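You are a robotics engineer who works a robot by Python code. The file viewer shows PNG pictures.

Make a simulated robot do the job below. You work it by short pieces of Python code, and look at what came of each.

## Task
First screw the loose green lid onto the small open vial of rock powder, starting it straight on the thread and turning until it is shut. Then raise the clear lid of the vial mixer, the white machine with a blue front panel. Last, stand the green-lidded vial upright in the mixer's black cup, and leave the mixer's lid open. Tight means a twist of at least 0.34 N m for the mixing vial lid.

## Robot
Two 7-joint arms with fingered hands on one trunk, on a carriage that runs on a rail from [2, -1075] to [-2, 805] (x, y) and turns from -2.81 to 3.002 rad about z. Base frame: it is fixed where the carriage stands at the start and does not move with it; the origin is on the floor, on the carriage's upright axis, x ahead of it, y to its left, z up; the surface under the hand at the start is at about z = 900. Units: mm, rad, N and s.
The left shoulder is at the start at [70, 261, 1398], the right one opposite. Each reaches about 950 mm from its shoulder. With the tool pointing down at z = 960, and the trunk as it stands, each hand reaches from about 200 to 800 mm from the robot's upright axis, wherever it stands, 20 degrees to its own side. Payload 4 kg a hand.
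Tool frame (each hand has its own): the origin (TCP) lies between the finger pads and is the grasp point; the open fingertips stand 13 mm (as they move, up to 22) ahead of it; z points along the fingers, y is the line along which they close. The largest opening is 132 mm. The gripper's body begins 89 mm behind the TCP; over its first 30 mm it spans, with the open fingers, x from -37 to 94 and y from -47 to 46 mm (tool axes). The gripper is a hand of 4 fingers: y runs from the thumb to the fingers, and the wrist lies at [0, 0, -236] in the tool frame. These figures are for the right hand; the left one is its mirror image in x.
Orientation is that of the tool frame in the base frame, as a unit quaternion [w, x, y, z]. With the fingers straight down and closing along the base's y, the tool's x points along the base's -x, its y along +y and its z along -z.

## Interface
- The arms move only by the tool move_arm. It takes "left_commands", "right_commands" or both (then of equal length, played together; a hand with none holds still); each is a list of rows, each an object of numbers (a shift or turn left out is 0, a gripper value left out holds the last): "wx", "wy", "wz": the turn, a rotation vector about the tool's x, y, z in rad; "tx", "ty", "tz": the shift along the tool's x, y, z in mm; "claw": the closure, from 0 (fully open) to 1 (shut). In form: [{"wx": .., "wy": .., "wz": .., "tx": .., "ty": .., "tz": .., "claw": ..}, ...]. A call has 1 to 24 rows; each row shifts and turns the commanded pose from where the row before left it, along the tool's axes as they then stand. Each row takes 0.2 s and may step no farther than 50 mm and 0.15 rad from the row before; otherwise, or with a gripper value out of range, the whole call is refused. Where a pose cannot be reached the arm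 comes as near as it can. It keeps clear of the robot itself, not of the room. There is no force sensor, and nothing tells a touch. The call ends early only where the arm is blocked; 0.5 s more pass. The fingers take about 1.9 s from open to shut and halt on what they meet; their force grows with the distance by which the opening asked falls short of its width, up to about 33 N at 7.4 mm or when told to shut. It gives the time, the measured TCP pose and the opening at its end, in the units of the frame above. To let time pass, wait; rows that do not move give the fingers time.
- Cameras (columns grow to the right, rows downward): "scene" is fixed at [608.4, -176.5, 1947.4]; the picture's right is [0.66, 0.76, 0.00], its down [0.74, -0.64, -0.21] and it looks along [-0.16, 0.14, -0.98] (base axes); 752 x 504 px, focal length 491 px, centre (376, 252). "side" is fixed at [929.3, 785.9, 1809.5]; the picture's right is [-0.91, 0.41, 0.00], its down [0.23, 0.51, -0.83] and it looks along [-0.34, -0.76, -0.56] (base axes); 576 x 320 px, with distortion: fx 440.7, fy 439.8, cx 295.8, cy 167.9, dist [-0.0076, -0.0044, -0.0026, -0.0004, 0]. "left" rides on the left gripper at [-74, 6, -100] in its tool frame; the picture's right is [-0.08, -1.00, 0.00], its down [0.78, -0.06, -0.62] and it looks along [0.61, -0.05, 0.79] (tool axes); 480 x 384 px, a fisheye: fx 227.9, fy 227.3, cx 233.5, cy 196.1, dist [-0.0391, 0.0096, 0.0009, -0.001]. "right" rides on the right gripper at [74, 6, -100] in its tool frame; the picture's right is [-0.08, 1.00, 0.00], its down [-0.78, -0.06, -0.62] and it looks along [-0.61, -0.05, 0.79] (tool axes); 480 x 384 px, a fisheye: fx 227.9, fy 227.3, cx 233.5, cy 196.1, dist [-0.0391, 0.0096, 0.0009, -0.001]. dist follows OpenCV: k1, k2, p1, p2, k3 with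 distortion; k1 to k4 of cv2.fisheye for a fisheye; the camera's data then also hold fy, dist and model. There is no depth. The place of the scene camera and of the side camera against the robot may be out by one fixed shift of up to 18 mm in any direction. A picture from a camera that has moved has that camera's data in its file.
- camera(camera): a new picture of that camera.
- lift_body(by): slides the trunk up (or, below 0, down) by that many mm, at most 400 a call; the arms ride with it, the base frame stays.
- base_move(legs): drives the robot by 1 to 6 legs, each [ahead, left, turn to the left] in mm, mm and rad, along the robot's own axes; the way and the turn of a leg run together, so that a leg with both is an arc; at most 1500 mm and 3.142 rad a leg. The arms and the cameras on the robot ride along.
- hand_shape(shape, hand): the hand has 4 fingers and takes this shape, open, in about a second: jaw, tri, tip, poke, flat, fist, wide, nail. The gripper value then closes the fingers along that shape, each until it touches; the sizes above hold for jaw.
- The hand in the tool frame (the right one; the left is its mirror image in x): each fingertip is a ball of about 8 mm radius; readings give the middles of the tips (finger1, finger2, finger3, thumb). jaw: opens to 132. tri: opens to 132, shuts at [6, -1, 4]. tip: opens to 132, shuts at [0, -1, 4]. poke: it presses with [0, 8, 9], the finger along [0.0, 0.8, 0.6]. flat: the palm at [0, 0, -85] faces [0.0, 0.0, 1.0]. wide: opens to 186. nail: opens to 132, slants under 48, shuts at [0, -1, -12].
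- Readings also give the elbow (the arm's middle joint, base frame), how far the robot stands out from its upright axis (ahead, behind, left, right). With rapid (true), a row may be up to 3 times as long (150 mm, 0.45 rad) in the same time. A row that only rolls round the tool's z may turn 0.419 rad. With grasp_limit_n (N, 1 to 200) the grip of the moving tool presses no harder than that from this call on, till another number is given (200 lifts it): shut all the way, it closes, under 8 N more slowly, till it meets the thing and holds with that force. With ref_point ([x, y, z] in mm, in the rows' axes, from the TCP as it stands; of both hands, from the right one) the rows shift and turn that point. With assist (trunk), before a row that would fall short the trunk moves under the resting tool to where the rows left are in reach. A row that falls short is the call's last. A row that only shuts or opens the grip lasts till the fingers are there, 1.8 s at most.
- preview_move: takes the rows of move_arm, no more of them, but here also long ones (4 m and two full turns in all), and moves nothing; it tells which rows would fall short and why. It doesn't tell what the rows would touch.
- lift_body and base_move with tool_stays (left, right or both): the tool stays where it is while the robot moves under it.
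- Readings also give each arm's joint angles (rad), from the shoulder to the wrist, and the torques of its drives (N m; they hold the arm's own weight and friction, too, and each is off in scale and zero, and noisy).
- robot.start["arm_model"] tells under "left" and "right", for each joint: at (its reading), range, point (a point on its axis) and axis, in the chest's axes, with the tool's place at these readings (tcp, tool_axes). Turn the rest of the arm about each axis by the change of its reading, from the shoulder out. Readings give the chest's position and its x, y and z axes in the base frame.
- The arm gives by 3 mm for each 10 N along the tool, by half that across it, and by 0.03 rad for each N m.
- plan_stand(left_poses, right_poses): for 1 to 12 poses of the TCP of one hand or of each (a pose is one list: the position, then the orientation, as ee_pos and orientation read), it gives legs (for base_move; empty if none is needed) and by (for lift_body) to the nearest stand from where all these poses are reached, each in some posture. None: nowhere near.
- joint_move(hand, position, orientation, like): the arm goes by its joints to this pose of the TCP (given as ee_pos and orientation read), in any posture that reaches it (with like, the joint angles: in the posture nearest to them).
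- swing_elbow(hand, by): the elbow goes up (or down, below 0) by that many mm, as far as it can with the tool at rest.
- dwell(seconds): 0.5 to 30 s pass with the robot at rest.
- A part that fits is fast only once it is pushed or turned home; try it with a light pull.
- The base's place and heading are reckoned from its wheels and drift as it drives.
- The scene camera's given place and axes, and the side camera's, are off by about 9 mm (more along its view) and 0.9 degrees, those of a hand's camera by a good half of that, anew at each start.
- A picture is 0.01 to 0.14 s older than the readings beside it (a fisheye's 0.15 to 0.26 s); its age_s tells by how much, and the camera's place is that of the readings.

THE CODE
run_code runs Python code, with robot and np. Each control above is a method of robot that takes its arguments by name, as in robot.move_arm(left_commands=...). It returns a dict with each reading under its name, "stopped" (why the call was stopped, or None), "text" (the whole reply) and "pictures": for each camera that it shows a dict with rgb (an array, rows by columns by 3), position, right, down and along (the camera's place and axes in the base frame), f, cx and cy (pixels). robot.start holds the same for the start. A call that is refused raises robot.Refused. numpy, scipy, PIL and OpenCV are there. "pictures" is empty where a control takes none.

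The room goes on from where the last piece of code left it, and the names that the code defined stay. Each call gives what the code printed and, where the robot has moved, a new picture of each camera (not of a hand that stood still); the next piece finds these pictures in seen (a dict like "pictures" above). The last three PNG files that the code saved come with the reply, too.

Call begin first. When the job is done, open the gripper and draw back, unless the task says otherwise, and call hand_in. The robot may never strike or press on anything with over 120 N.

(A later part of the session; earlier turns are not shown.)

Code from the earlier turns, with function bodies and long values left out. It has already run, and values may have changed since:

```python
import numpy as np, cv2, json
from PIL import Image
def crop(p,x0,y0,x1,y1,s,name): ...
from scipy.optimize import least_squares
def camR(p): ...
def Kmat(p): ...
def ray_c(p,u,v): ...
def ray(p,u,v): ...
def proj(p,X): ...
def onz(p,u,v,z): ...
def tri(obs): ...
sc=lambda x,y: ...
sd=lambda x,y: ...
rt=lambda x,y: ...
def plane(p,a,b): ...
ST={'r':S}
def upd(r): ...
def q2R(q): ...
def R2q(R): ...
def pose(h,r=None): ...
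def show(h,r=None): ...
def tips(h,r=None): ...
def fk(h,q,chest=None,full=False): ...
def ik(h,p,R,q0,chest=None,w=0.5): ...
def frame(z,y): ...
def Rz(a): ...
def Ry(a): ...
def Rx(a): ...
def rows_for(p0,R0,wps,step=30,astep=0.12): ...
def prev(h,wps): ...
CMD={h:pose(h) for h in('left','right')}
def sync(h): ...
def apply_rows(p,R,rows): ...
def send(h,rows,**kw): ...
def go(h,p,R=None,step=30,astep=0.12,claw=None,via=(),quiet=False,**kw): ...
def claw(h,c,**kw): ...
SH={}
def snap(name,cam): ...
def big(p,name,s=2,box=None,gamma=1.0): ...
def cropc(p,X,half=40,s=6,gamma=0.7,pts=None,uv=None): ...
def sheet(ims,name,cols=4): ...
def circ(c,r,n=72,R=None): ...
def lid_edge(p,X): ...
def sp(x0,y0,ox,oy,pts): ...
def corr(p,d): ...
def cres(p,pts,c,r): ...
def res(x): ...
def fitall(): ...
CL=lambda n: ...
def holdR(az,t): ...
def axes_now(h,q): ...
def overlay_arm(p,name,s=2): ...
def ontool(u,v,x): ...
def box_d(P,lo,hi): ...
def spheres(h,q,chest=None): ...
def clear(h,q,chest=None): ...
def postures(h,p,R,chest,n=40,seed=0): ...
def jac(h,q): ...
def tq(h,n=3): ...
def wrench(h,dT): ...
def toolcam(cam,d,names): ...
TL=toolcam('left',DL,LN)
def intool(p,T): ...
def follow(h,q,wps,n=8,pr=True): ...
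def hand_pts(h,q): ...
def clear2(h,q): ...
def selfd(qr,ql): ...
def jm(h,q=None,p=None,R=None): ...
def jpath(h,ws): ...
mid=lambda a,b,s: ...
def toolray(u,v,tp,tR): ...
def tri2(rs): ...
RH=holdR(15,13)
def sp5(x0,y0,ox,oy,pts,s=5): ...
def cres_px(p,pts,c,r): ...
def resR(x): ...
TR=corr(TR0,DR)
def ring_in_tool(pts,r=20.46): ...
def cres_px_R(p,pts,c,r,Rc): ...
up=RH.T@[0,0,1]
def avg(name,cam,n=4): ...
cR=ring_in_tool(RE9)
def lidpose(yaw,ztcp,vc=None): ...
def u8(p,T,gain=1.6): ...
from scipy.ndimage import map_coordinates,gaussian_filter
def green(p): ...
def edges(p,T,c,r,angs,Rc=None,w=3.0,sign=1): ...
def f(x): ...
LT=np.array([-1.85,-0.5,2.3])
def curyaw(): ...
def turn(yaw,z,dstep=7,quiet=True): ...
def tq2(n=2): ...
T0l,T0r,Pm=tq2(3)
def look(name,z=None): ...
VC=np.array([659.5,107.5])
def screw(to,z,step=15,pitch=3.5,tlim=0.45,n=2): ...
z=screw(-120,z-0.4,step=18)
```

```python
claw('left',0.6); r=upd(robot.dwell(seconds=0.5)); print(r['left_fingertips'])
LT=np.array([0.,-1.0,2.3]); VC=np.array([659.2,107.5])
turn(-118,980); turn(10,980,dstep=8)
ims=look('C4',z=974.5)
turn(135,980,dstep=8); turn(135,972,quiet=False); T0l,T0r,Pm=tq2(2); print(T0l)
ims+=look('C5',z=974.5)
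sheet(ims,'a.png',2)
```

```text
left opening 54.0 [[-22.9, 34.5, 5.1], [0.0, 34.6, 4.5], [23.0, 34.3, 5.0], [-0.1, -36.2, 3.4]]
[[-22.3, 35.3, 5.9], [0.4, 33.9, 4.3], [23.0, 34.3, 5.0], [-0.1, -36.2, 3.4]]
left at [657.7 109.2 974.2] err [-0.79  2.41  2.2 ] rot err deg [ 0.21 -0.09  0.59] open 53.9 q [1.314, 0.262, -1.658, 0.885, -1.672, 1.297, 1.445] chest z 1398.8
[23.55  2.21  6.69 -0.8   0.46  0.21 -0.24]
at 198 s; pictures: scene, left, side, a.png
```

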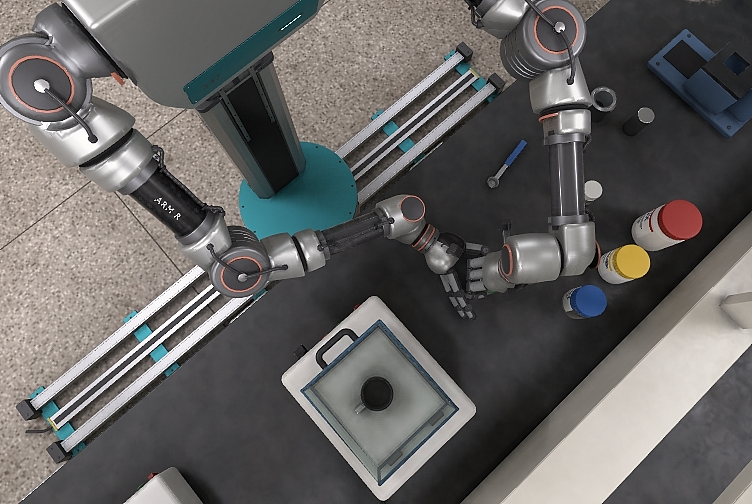

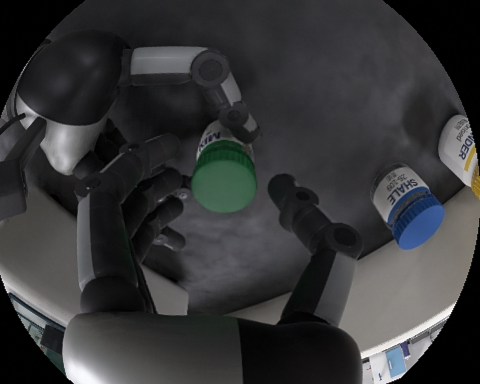

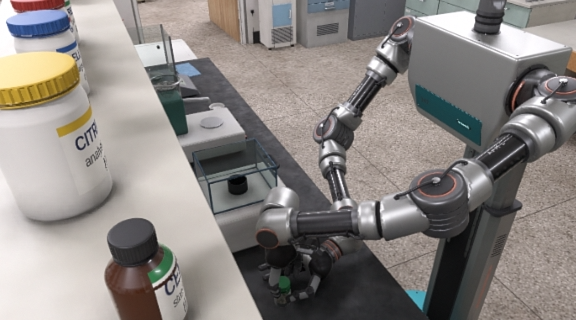

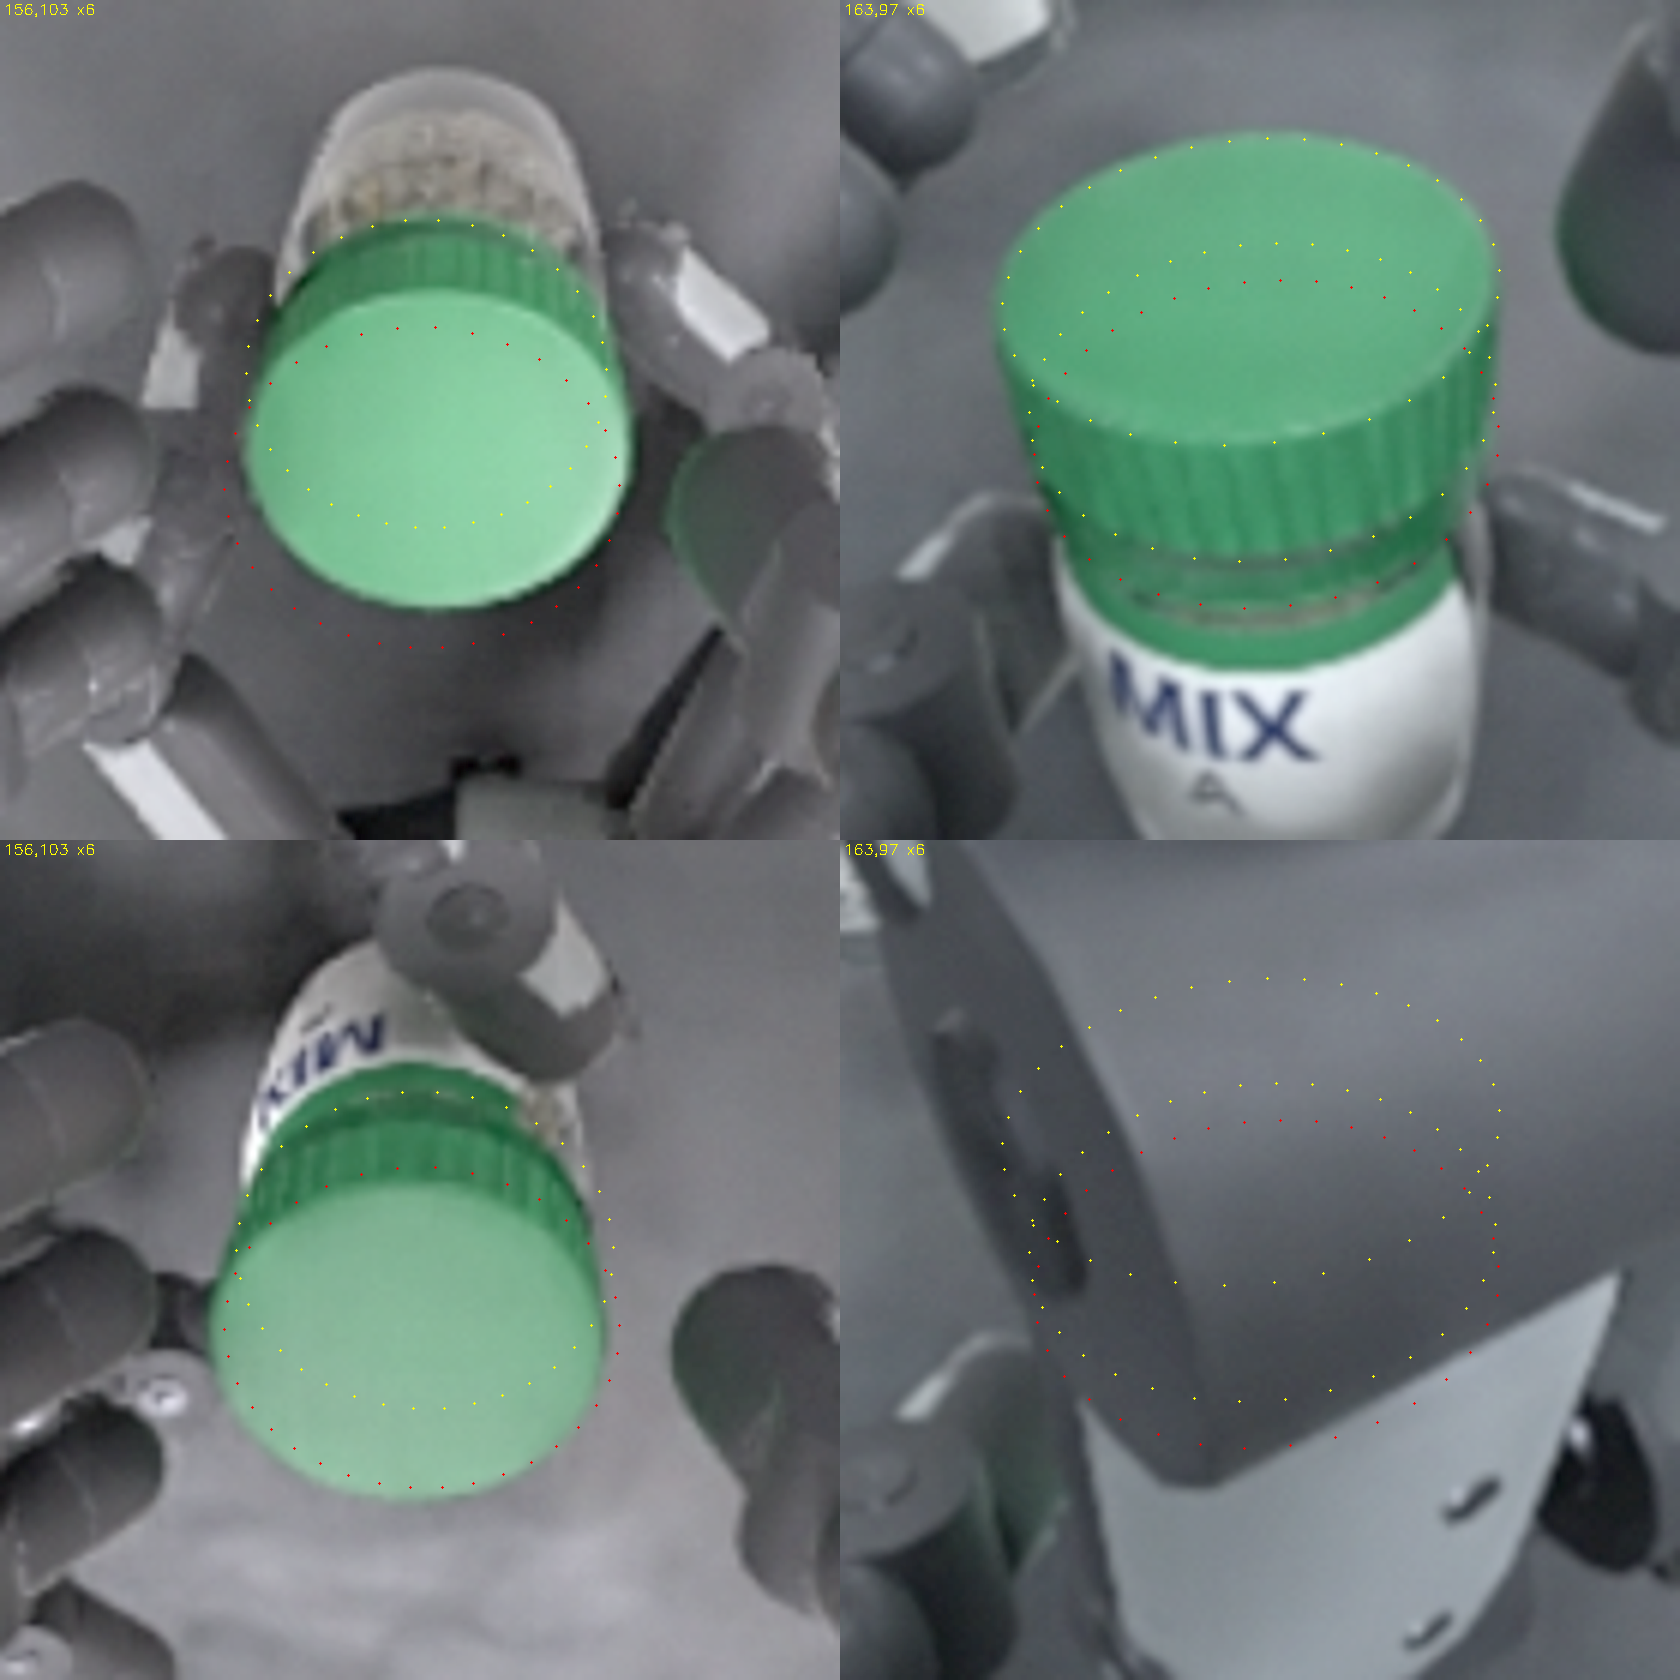

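```python
VC=np.array([659.1,106.0])
turn(135,972.3); turn(132,972.3); T0l,T0r,Pm=tq2(3); print('free',T0l,Pm)
claw('left',1.0,grasp_limit_n=7); claw('left',1.0,grasp_limit_n=14)
Tl,Tr,Pm=tq2(2); print(ST['r']['left_fingertips'],'FL',wrench('left',Tl-T0l),'FR',wrench('right',Tr-T0r))
z=screw(0,971.8,step=11,pitch=3.0,tlim=0.16)
sheet(look('C6'),'a.png')
```

```text
free [23.31  1.8   6.73 -0.78  0.45  0.22 -0.26] [657.7  107.93 972.7 ]
left opening 35.8 [[-23.4, 20.8, 4.5], [0.2, 27.5, 4.3], [22.3, 18.7, 5.6], [0.0, -30.8, 2.5]]
left opening 30.7 [[-22.9, 12.5, 4.9], [0.2, 27.5, 4.3], [23.1, 13.2, 6.4], [0.0, -30.8, 2.5]]
[[-22.2, 9.5, 5.2], [0.6, 24.8, 3.7], [22.2, 12.8, 5.2], [-0.2, -29.0, 3.3]] FL [-0.31 -0.29 -0.44  0.03  0.01 -0.01] FR [0.5  0.12 0.56 0.01 0.   0.03]
yaw 121 (121.6) z 971.7 [657.7 109.4 972.8] t7 -0.280 FL [ 0.43 -1.29 -0.46] FR [ 0.22  1.27  0.27  0.01 -0.03 -0.05] 27.4
yaw 110 (110.8) z 971.6 [657.7  109.3  972.65] t7 -0.290 FL [ 0.47 -0.67 -0.33] FR [ 0.44  0.45  0.14  0.02 -0.03 -0.05] 27.4
yaw 99 (99.7) z 971.5 [657.6  109.35 972.6 ] t7 -0.280 FL [ 0.59 -0.78 -0.23] FR [ 0.39 -0.26  0.36  0.01  0.06 -0.03] 27.0
yaw 88 (88.6) z 971.4 [658.4  110.   973.65] t7 -0.265 FL [-0.88  0.31 -0.95] FR [ 0.96  1.25  0.89 -0.01 -0.04 -0.21] 27.6
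yaw 77 (77.5) z 971.3 [658.5  110.1  973.35] t7 -0.255 FL [-0.34  0.02 -0.55] FR [ 0.26 -0.64  0.98  0.07  0.01  0.12] 25.9
yaw 66 (66.5) z 971.2 [657.95 110.45 973.8 ] t7 -0.265 FL [-0.21 -0.81 -0.73] FR [-1.16  0.08  1.29  0.04  0.03  0.14] 26.3
yaw 55 (55.9) z 971.2 [658.   110.55 974.1 ] t7 -0.265 FL [ 0.65 -0.85 -2.66] FR [-1.87  0.12  3.62  0.02  0.12  0.22] 25.8
yaw 44 (44.8) z 971.1 [658.6  110.1  973.55] t7 -0.270 FL [-0.24 -1.01 -0.72] FR [-0.17  0.76  0.44  0.02 -0.05 -0.03] 26.8
yaw 33 (33.7) z 971.0 [658.3  111.25 973.4 ] t7 -0.270 FL [-0.04 -1.15 -2.37] FR [ 0.3   1.51  2.7  -0.02  0.11 -0.05] 25.8
yaw 22 (22.5) z 970.9 [658.7  111.65 973.3 ] t7 -0.270 FL [-0.74 -1.35 -2.55] FR [ 0.    2.09  2.59  0.01 -0.03 -0.06] 26.7
yaw 11 (11.6) z 970.8 [657.9 111.5 973.5] t7 -0.380 FL [ 1.32 -2.38 -2.68] FR [-1.88  0.75  3.72  0.03  0.1   0.01] 25.9
yaw 0 (1.3) z 970.7 [659.9 111.5 973.2] t7 -0.445 FL [ 0.03 -1.27 -2.97] FR [-0.18  0.31  3.9   0.03  0.2  -0.04] 25.9
at 228 s; pictures: scene, left, side, a.png
```

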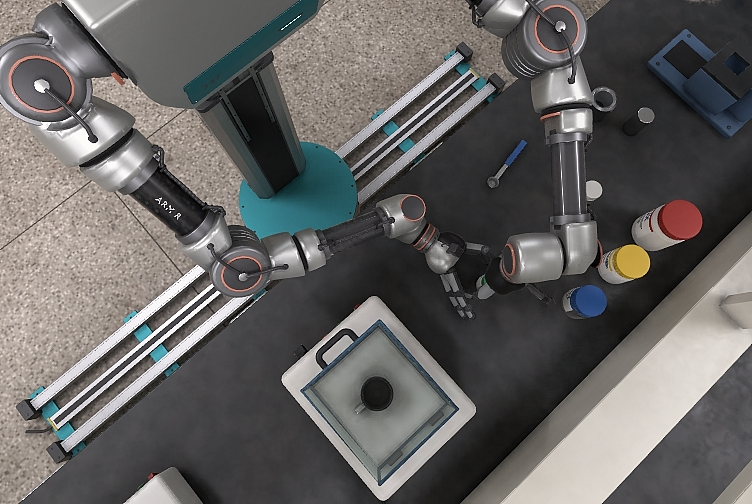

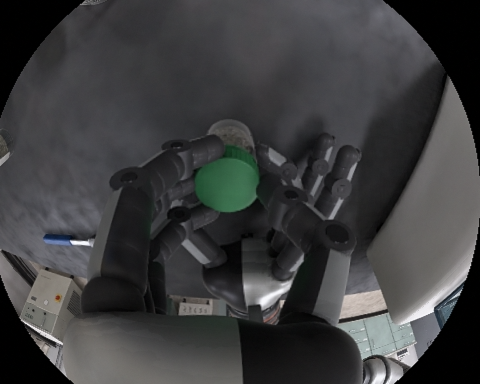

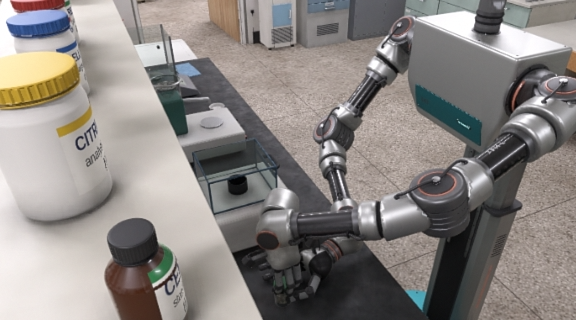

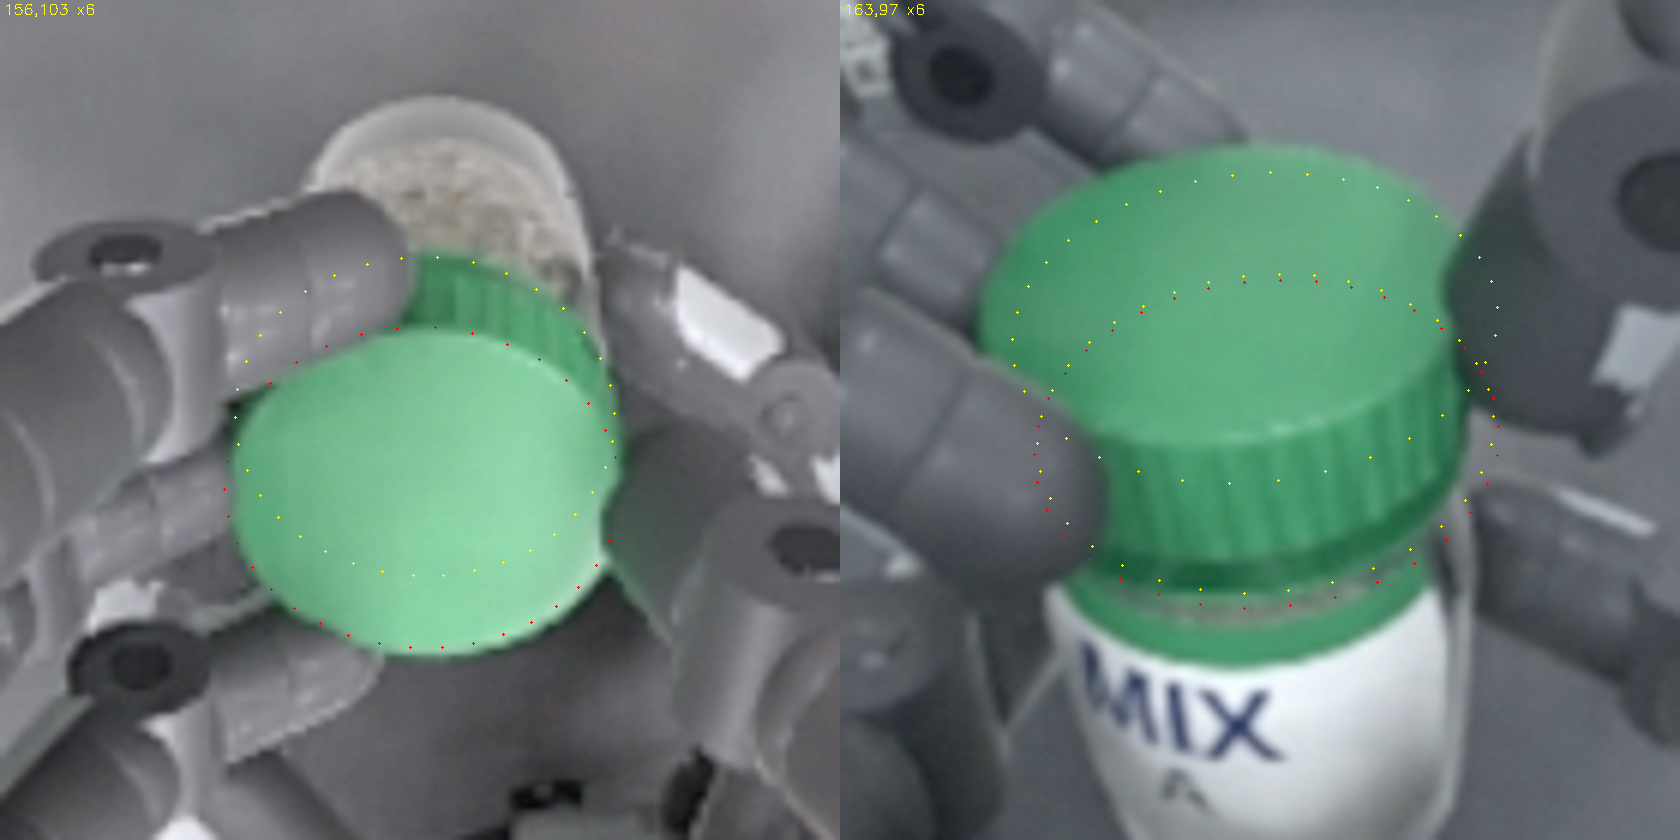

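```python
VC=np.array([659.1,104.2]); z=969.3
turn(0,z); Tl,Tr,Pm=tq2(2); print(Pm,'t7',Tl[6],'FL',wrench('left',Tl-T0l),'FR',wrench('right',Tr-T0r))
claw('right',1.0,grasp_limit_n=33); claw('left',1.0,grasp_limit_n=20)
ims=[look('C7')[1]]
z=screw(-16,z,step=4,pitch=3.0,tlim=0.42,n=3)
ims.append(look('C8')[1])
sheet(ims,'a.png')
```

```text
[659.4  109.8  973.35] t7 -0.45 FL [-2.81  3.4   0.15 -0.38 -0.41  0.19] FR [ 1.03 -2.27  0.58  0.09  0.05 -0.2 ]
right opening 36.1 [[23.6, 81.0, 2.4], [-1.2, 24.5, 3.5], [-22.9, 80.8, 3.4], [0.8, -28.6, 3.1]]
left opening 25.1 [[-23.0, 8.7, 6.0], [0.1, 24.8, 5.1], [23.5, 9.8, 4.6], [-0.7, -26.0, 2.8]]
yaw -4 (-2.6) z 969.3 [659.3 109.8 973. ] t7 -0.480 FL [-1.72  1.28  0.07] FR [ 1.02 -1.03  0.5   0.06  0.05 -0.29] 25.1
yaw -8 (-6.8) z 969.2 [660.3 110.  972. ] t7 -0.543 FL [-2.1   3.13  0.64] FR [ 1.32 -1.79 -0.26  0.08  0.02 -0.44] 25.0
yaw -12 (-10.8) z 969.2 [659.9  110.13 972.07] t7 -0.597 FL [-1.22  1.71  0.55] FR [-0.04 -2.34  0.15  0.09  0.05 -0.34] 24.7
yaw -16 (-14.5) z 969.2 [660.7  110.07 972.1 ] t7 -0.650 FL [-2.71  2.37  0.82] FR [ 2.42 -0.77 -0.85  0.07 -0.03 -0.64] 24.7
at 239 s; pictures: scene, left, side, a.png
```

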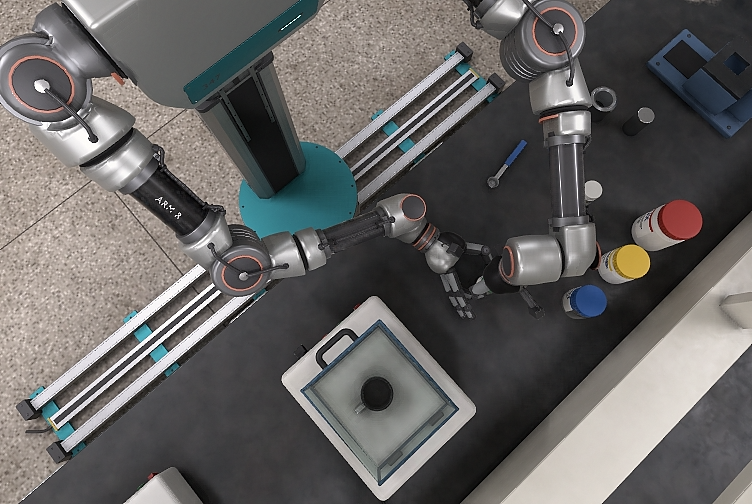

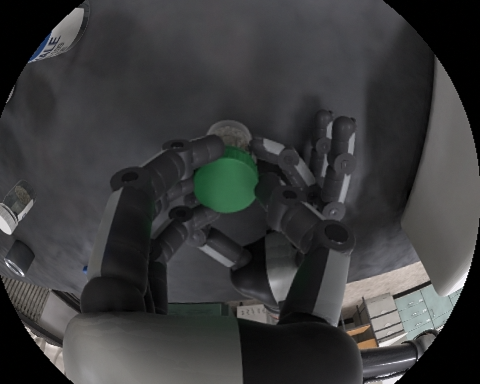

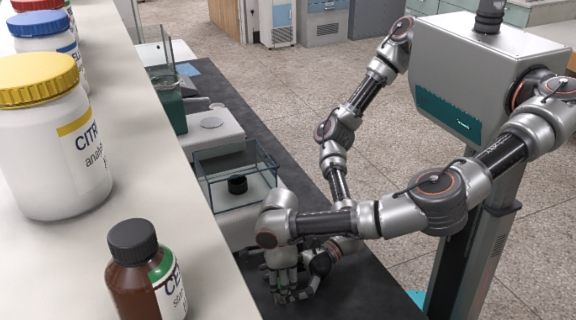

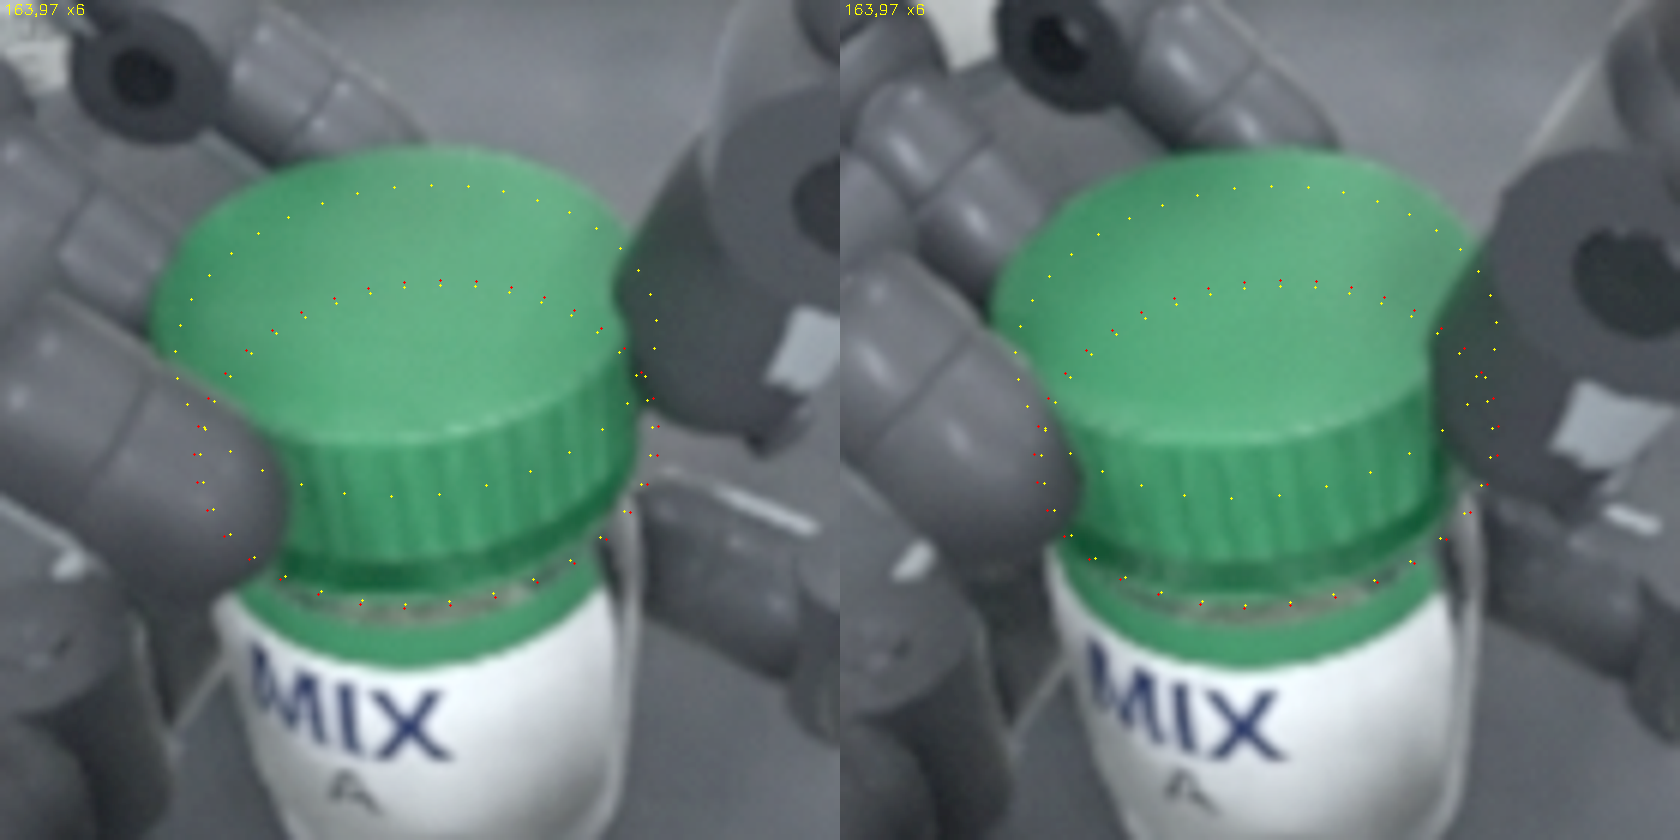

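```python
for i in range(4):
    z=screw(curyaw()-3,z,step=3,pitch=3.0,tlim=0.5,n=3)
    if T0l[6]-ST['r']['left_joint torques'][6]>0.5: break
Tl,Tr,Pm=tq2(4); print('twist',T0l[6]-Tl[6],'right wrist',Tr-T0r)
ims.append(look('C9')[1]); sheet(ims[1:],'a.png')
```

```text
yaw -19 (-17.2) z 969.1 [659.03 110.13 972.97] t7 -0.693 FL [-2.16  2.64 -0.21] FR [ 0.45 -2.07  1.26  0.09  0.12 -0.41] 24.6
yaw -22 (-20.2) z 969.1 [659.2  110.2  973.33] t7 -0.717 FL [-1.78  1.28 -1.27] FR [ 0.51 -0.98  2.44  0.04  0.14 -0.51] 24.6
yaw -25 (-23.8) z 969.1 [659.  110.  973.2] t7 -0.597 FL [-1.59  1.52 -1.28] FR [ 0.35 -1.05  2.28  0.07  0.11 -0.42] 24.1
yaw -28 (-26.5) z 969.1 [660.63 108.9  970.9 ] t7 -0.617 FL [-1.61  2.13 -0.6 ] FR [ 1.23 -0.6   0.94  0.01  0.02 -0.59] 24.4
twist 0.36333333333333334 right wrist [-0.93 -1.3  -1.13  0.69  0.12 -0.78 -0.15]
at 249 s; pictures: scene, left, side, a.png
```

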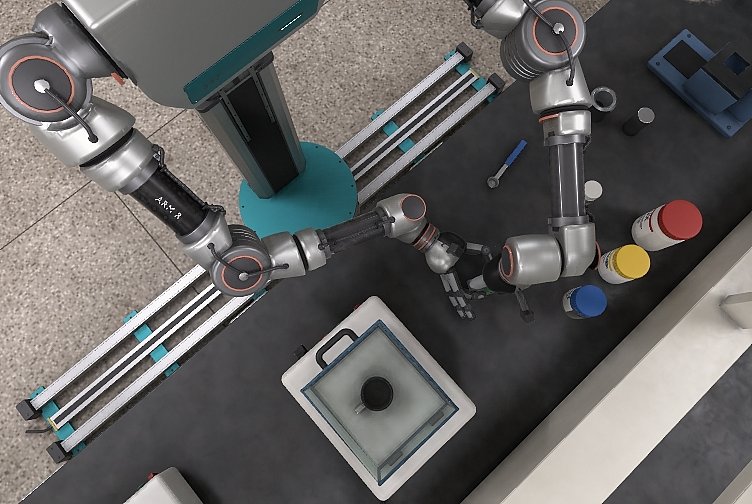

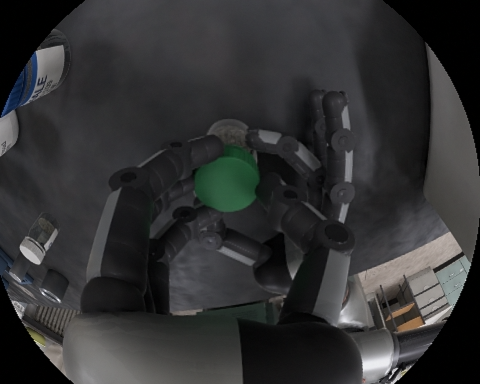

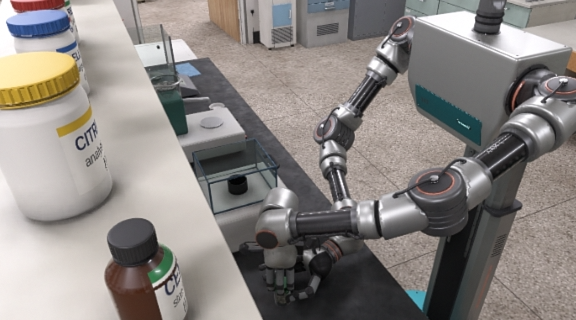

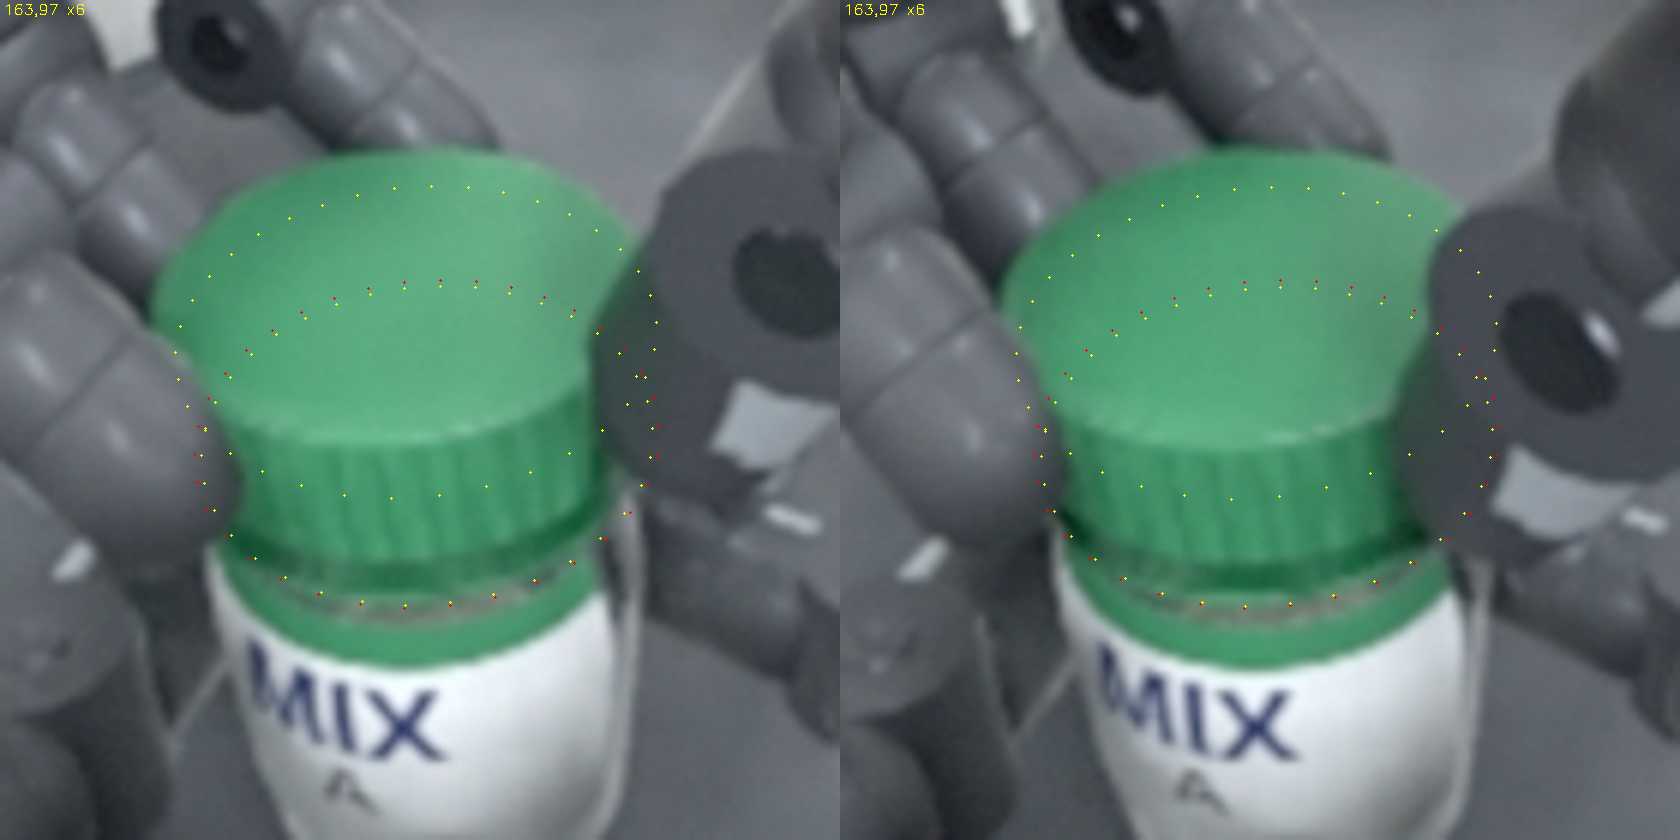

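```python
def unwrap(p,T,c,r,zs,angs,Rc):
    out=np.zeros((len(zs),len(angs)))
    for i,zz in enumerate(zs):
        P=c+np.c_[r*np.cos(np.radians(angs)),r*np.sin(np.radians(angs)),np.full(len(angs),zz)]@Rc.T
        uv=proj(T,P); out[i]=map_coordinates(p['rgb'][...,1].astype(float),[uv[:,1],uv[:,0]],order=3)
    return out
rowsL=[];rowsR=[]
for n in ['C6','C7','C8','C9']:
    p=SH[n+'l']; E=edges(p,TL,LT,19.7,list(range(-50,12,4))+list(range(56,112,4)),w=4)
    c=least_squares(lambda c:cres_px_R(TL,E,np.r_[c,2.3],19.7,np.eye(3)),LT[:2],loss='soft_l1',f_scale=.3).x
    a=unwrap(p,TL,np.r_[c,2.3],20,np.linspace(1,12,40),np.arange(165,260,0.1),np.eye(3)); rowsL.append(a)
    p=SH[n+'r']; c0=cR+up*16.5+RH.T@[0,1.3,0]; E=edges(p,TR,c0,19.7,list(range(-20,30,4))+list(range(85,110,4)),RH.T,w=5)
    d=least_squares(lambda d:cres_px_R(TR,E,c0+RH.T@np.r_[d,0],19.7,RH.T),[0,0],loss='soft_l1',f_scale=.3).x
    a=unwrap(p,TR,c0+RH.T@np.r_[d,0],20,-np.linspace(1,12,40),np.arange(155,250,0.1),RH.T); rowsR.append(a); print(n,c,d)
def nrm(a):
    a=a-gaussian_filter(a,(0,60)); return np.clip(128+a*25,0,255)
W=np.vstack([np.vstack([nrm(a),np.zeros((6,a.shape[1]))]) for a in rowsL]+[np.full((20,950),255)]+[np.vstack([nrm(a),np.zeros((6,a.shape[1]))]) for a in rowsR])
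Image.fromarray(W.astype(np.uint8)).resize((1900,W.shape[0]*2)).save('a.png')
```

```text
C6 [ 1.04 -1.63] [-0.43  0.65]
C7 [ 1.38 -0.77] [-0.46 -0.39]
C8 [ 1.51 -0.93] [-0.71 -0.36]
C9 [ 0.74 -1.38] [-0.67 -0.96]
at 249 s; pictures: a.png
```

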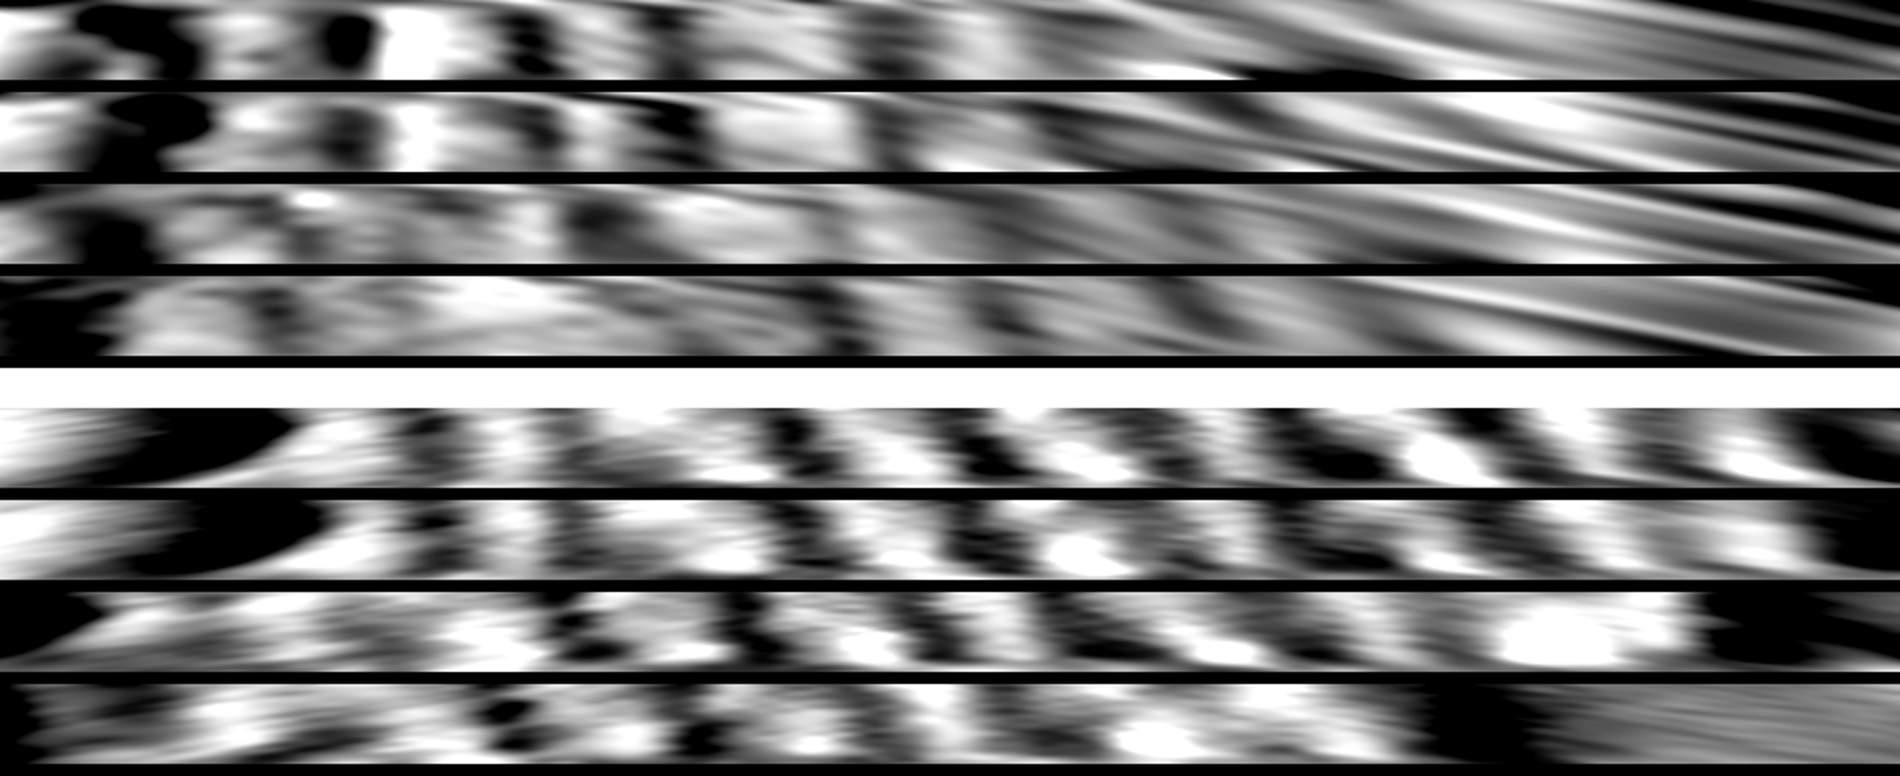

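```python
claw('left',1.0,grasp_limit_n=30); Tl,Tr,Pm=tq2(2); print('twist',T0l[6]-Tl[6],ST['r']['left_fingertips'])
for i in range(6):
    z=screw(curyaw()-2.5,z,step=2.5,pitch=3.0,tlim=0.5,n=3)
    Tl,Tr,Pm=tq2(2)
    if T0l[6]-Tl[6]>0.49: break
print('twist',T0l[6]-Tl[6],'right wrist',Tr-T0r)
ims.append(look('C10')[1]); sheet(ims[2:],'a.png')
```

```text
left opening 24.0 [[-22.9, 9.1, 5.3], [0.2, 23.5, 4.9], [23.9, 5.8, 4.8], [-0.7, -26.0, 2.8]]
twist 0.36333333333333334 [[-22.9, 9.1, 5.3], [0.2, 23.5, 4.9], [23.9, 5.8, 4.8], [-0.7, -26.0, 2.8]]
yaw -31 (-28.8) z 969.0 [660.5  109.1  970.97] t7 -0.697 FL [-2.09  1.19 -1.68] FR [ 1.38 -0.9   2.75 -0.01  0.12 -0.45] 23.9
yaw -33 (-31.2) z 969.0 [660.53 109.2  971.  ] t7 -0.710 FL [-1.38  0.35 -2.1 ] FR [ 1.59 -0.11  3.2  -0.02  0.17 -0.55] 24.1
yaw -36 (-33.6) z 969.0 [660.57 109.27 971.07] t7 -0.720 FL [-2.25  0.75 -2.37] FR [ 0.74 -0.44  3.26  0.03  0.1  -0.44] 23.4
yaw -38 (-36.3) z 969.0 [660.5  109.17 971.17] t7 -0.803 FL [-1.72  0.26 -2.29] FR [ 1.16 -0.18  3.47 -0.04  0.16 -0.59] 23.6
twist 0.5383333333333333 right wrist [-2.37  0.01 -1.74 -0.18  0.5  -0.72 -0.13]
at 263 s; pictures: scene, left, side, a.png
```

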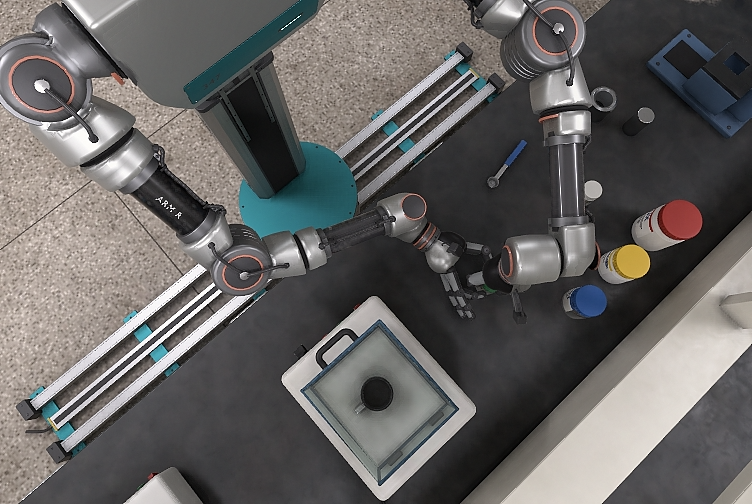

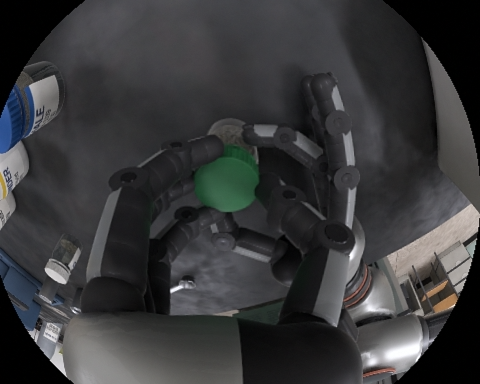

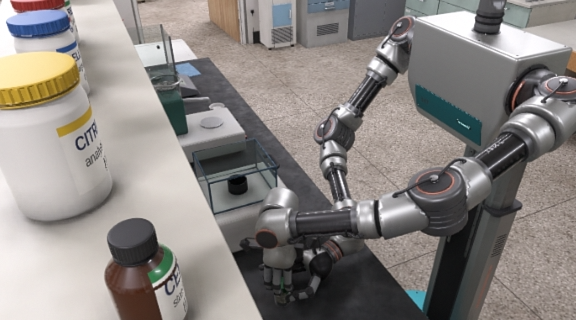

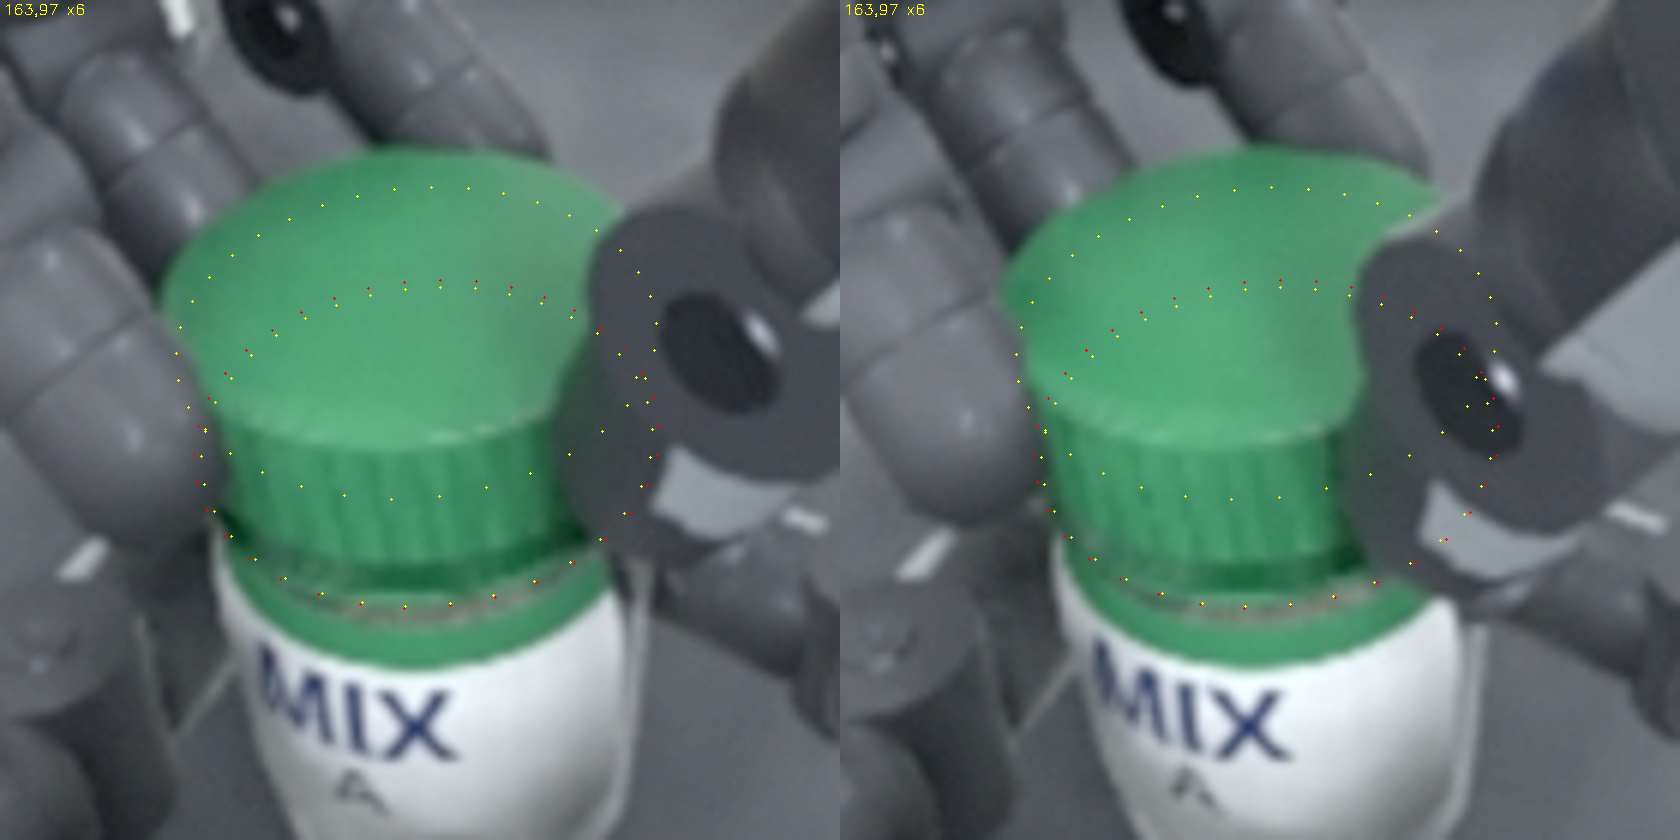

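```python
claw('left',0.58); Tl,Tr,Pm=tq2(2); print('t7 after release',Tl[6],'right',Tr-T0r,Pm)
turn(curyaw(),1010); turn(0,1040)
pr=avg('D1r','right',4); pl=avg('D1l','left',2)
E=edges(pr,TR,cR+up*16.5,19.7,list(range(-80,100,5)),RH.T,w=5)
Eb=edges(pr,TR,cR,20.46,list(range(150,250,5)),RH.T,w=2.5)
c=least_squares(lambda c:cres_px_R(TR,E,c,19.8,RH.T),cR+up*16.5,loss='soft_l1',f_scale=.3).x; print('lid top rel. to old ring centre (base axes)',RH@(c-cR))
sheet([cropc(u8(pr,TR),cR-up*10,half=80,s=6),cropc(u8(pl,TL),[0,0,75],half=80,s=6)],'a.png')
```

```text
left opening 56.3 [[-23.1, 35.6, 5.2], [0.2, 36.2, 5.7], [23.5, 35.1, 5.3], [0.4, -38.0, 3.5]]
t7 after release -0.26 right [-0.09 -0.01  0.03  0.02 -0.    0.03 -0.01] [660.6  109.1  971.05]
lid top rel. to old ring centre (base axes) [ 0.5  -2.1  16.35]
at 269 s; pictures: scene, left, side, a.png
```

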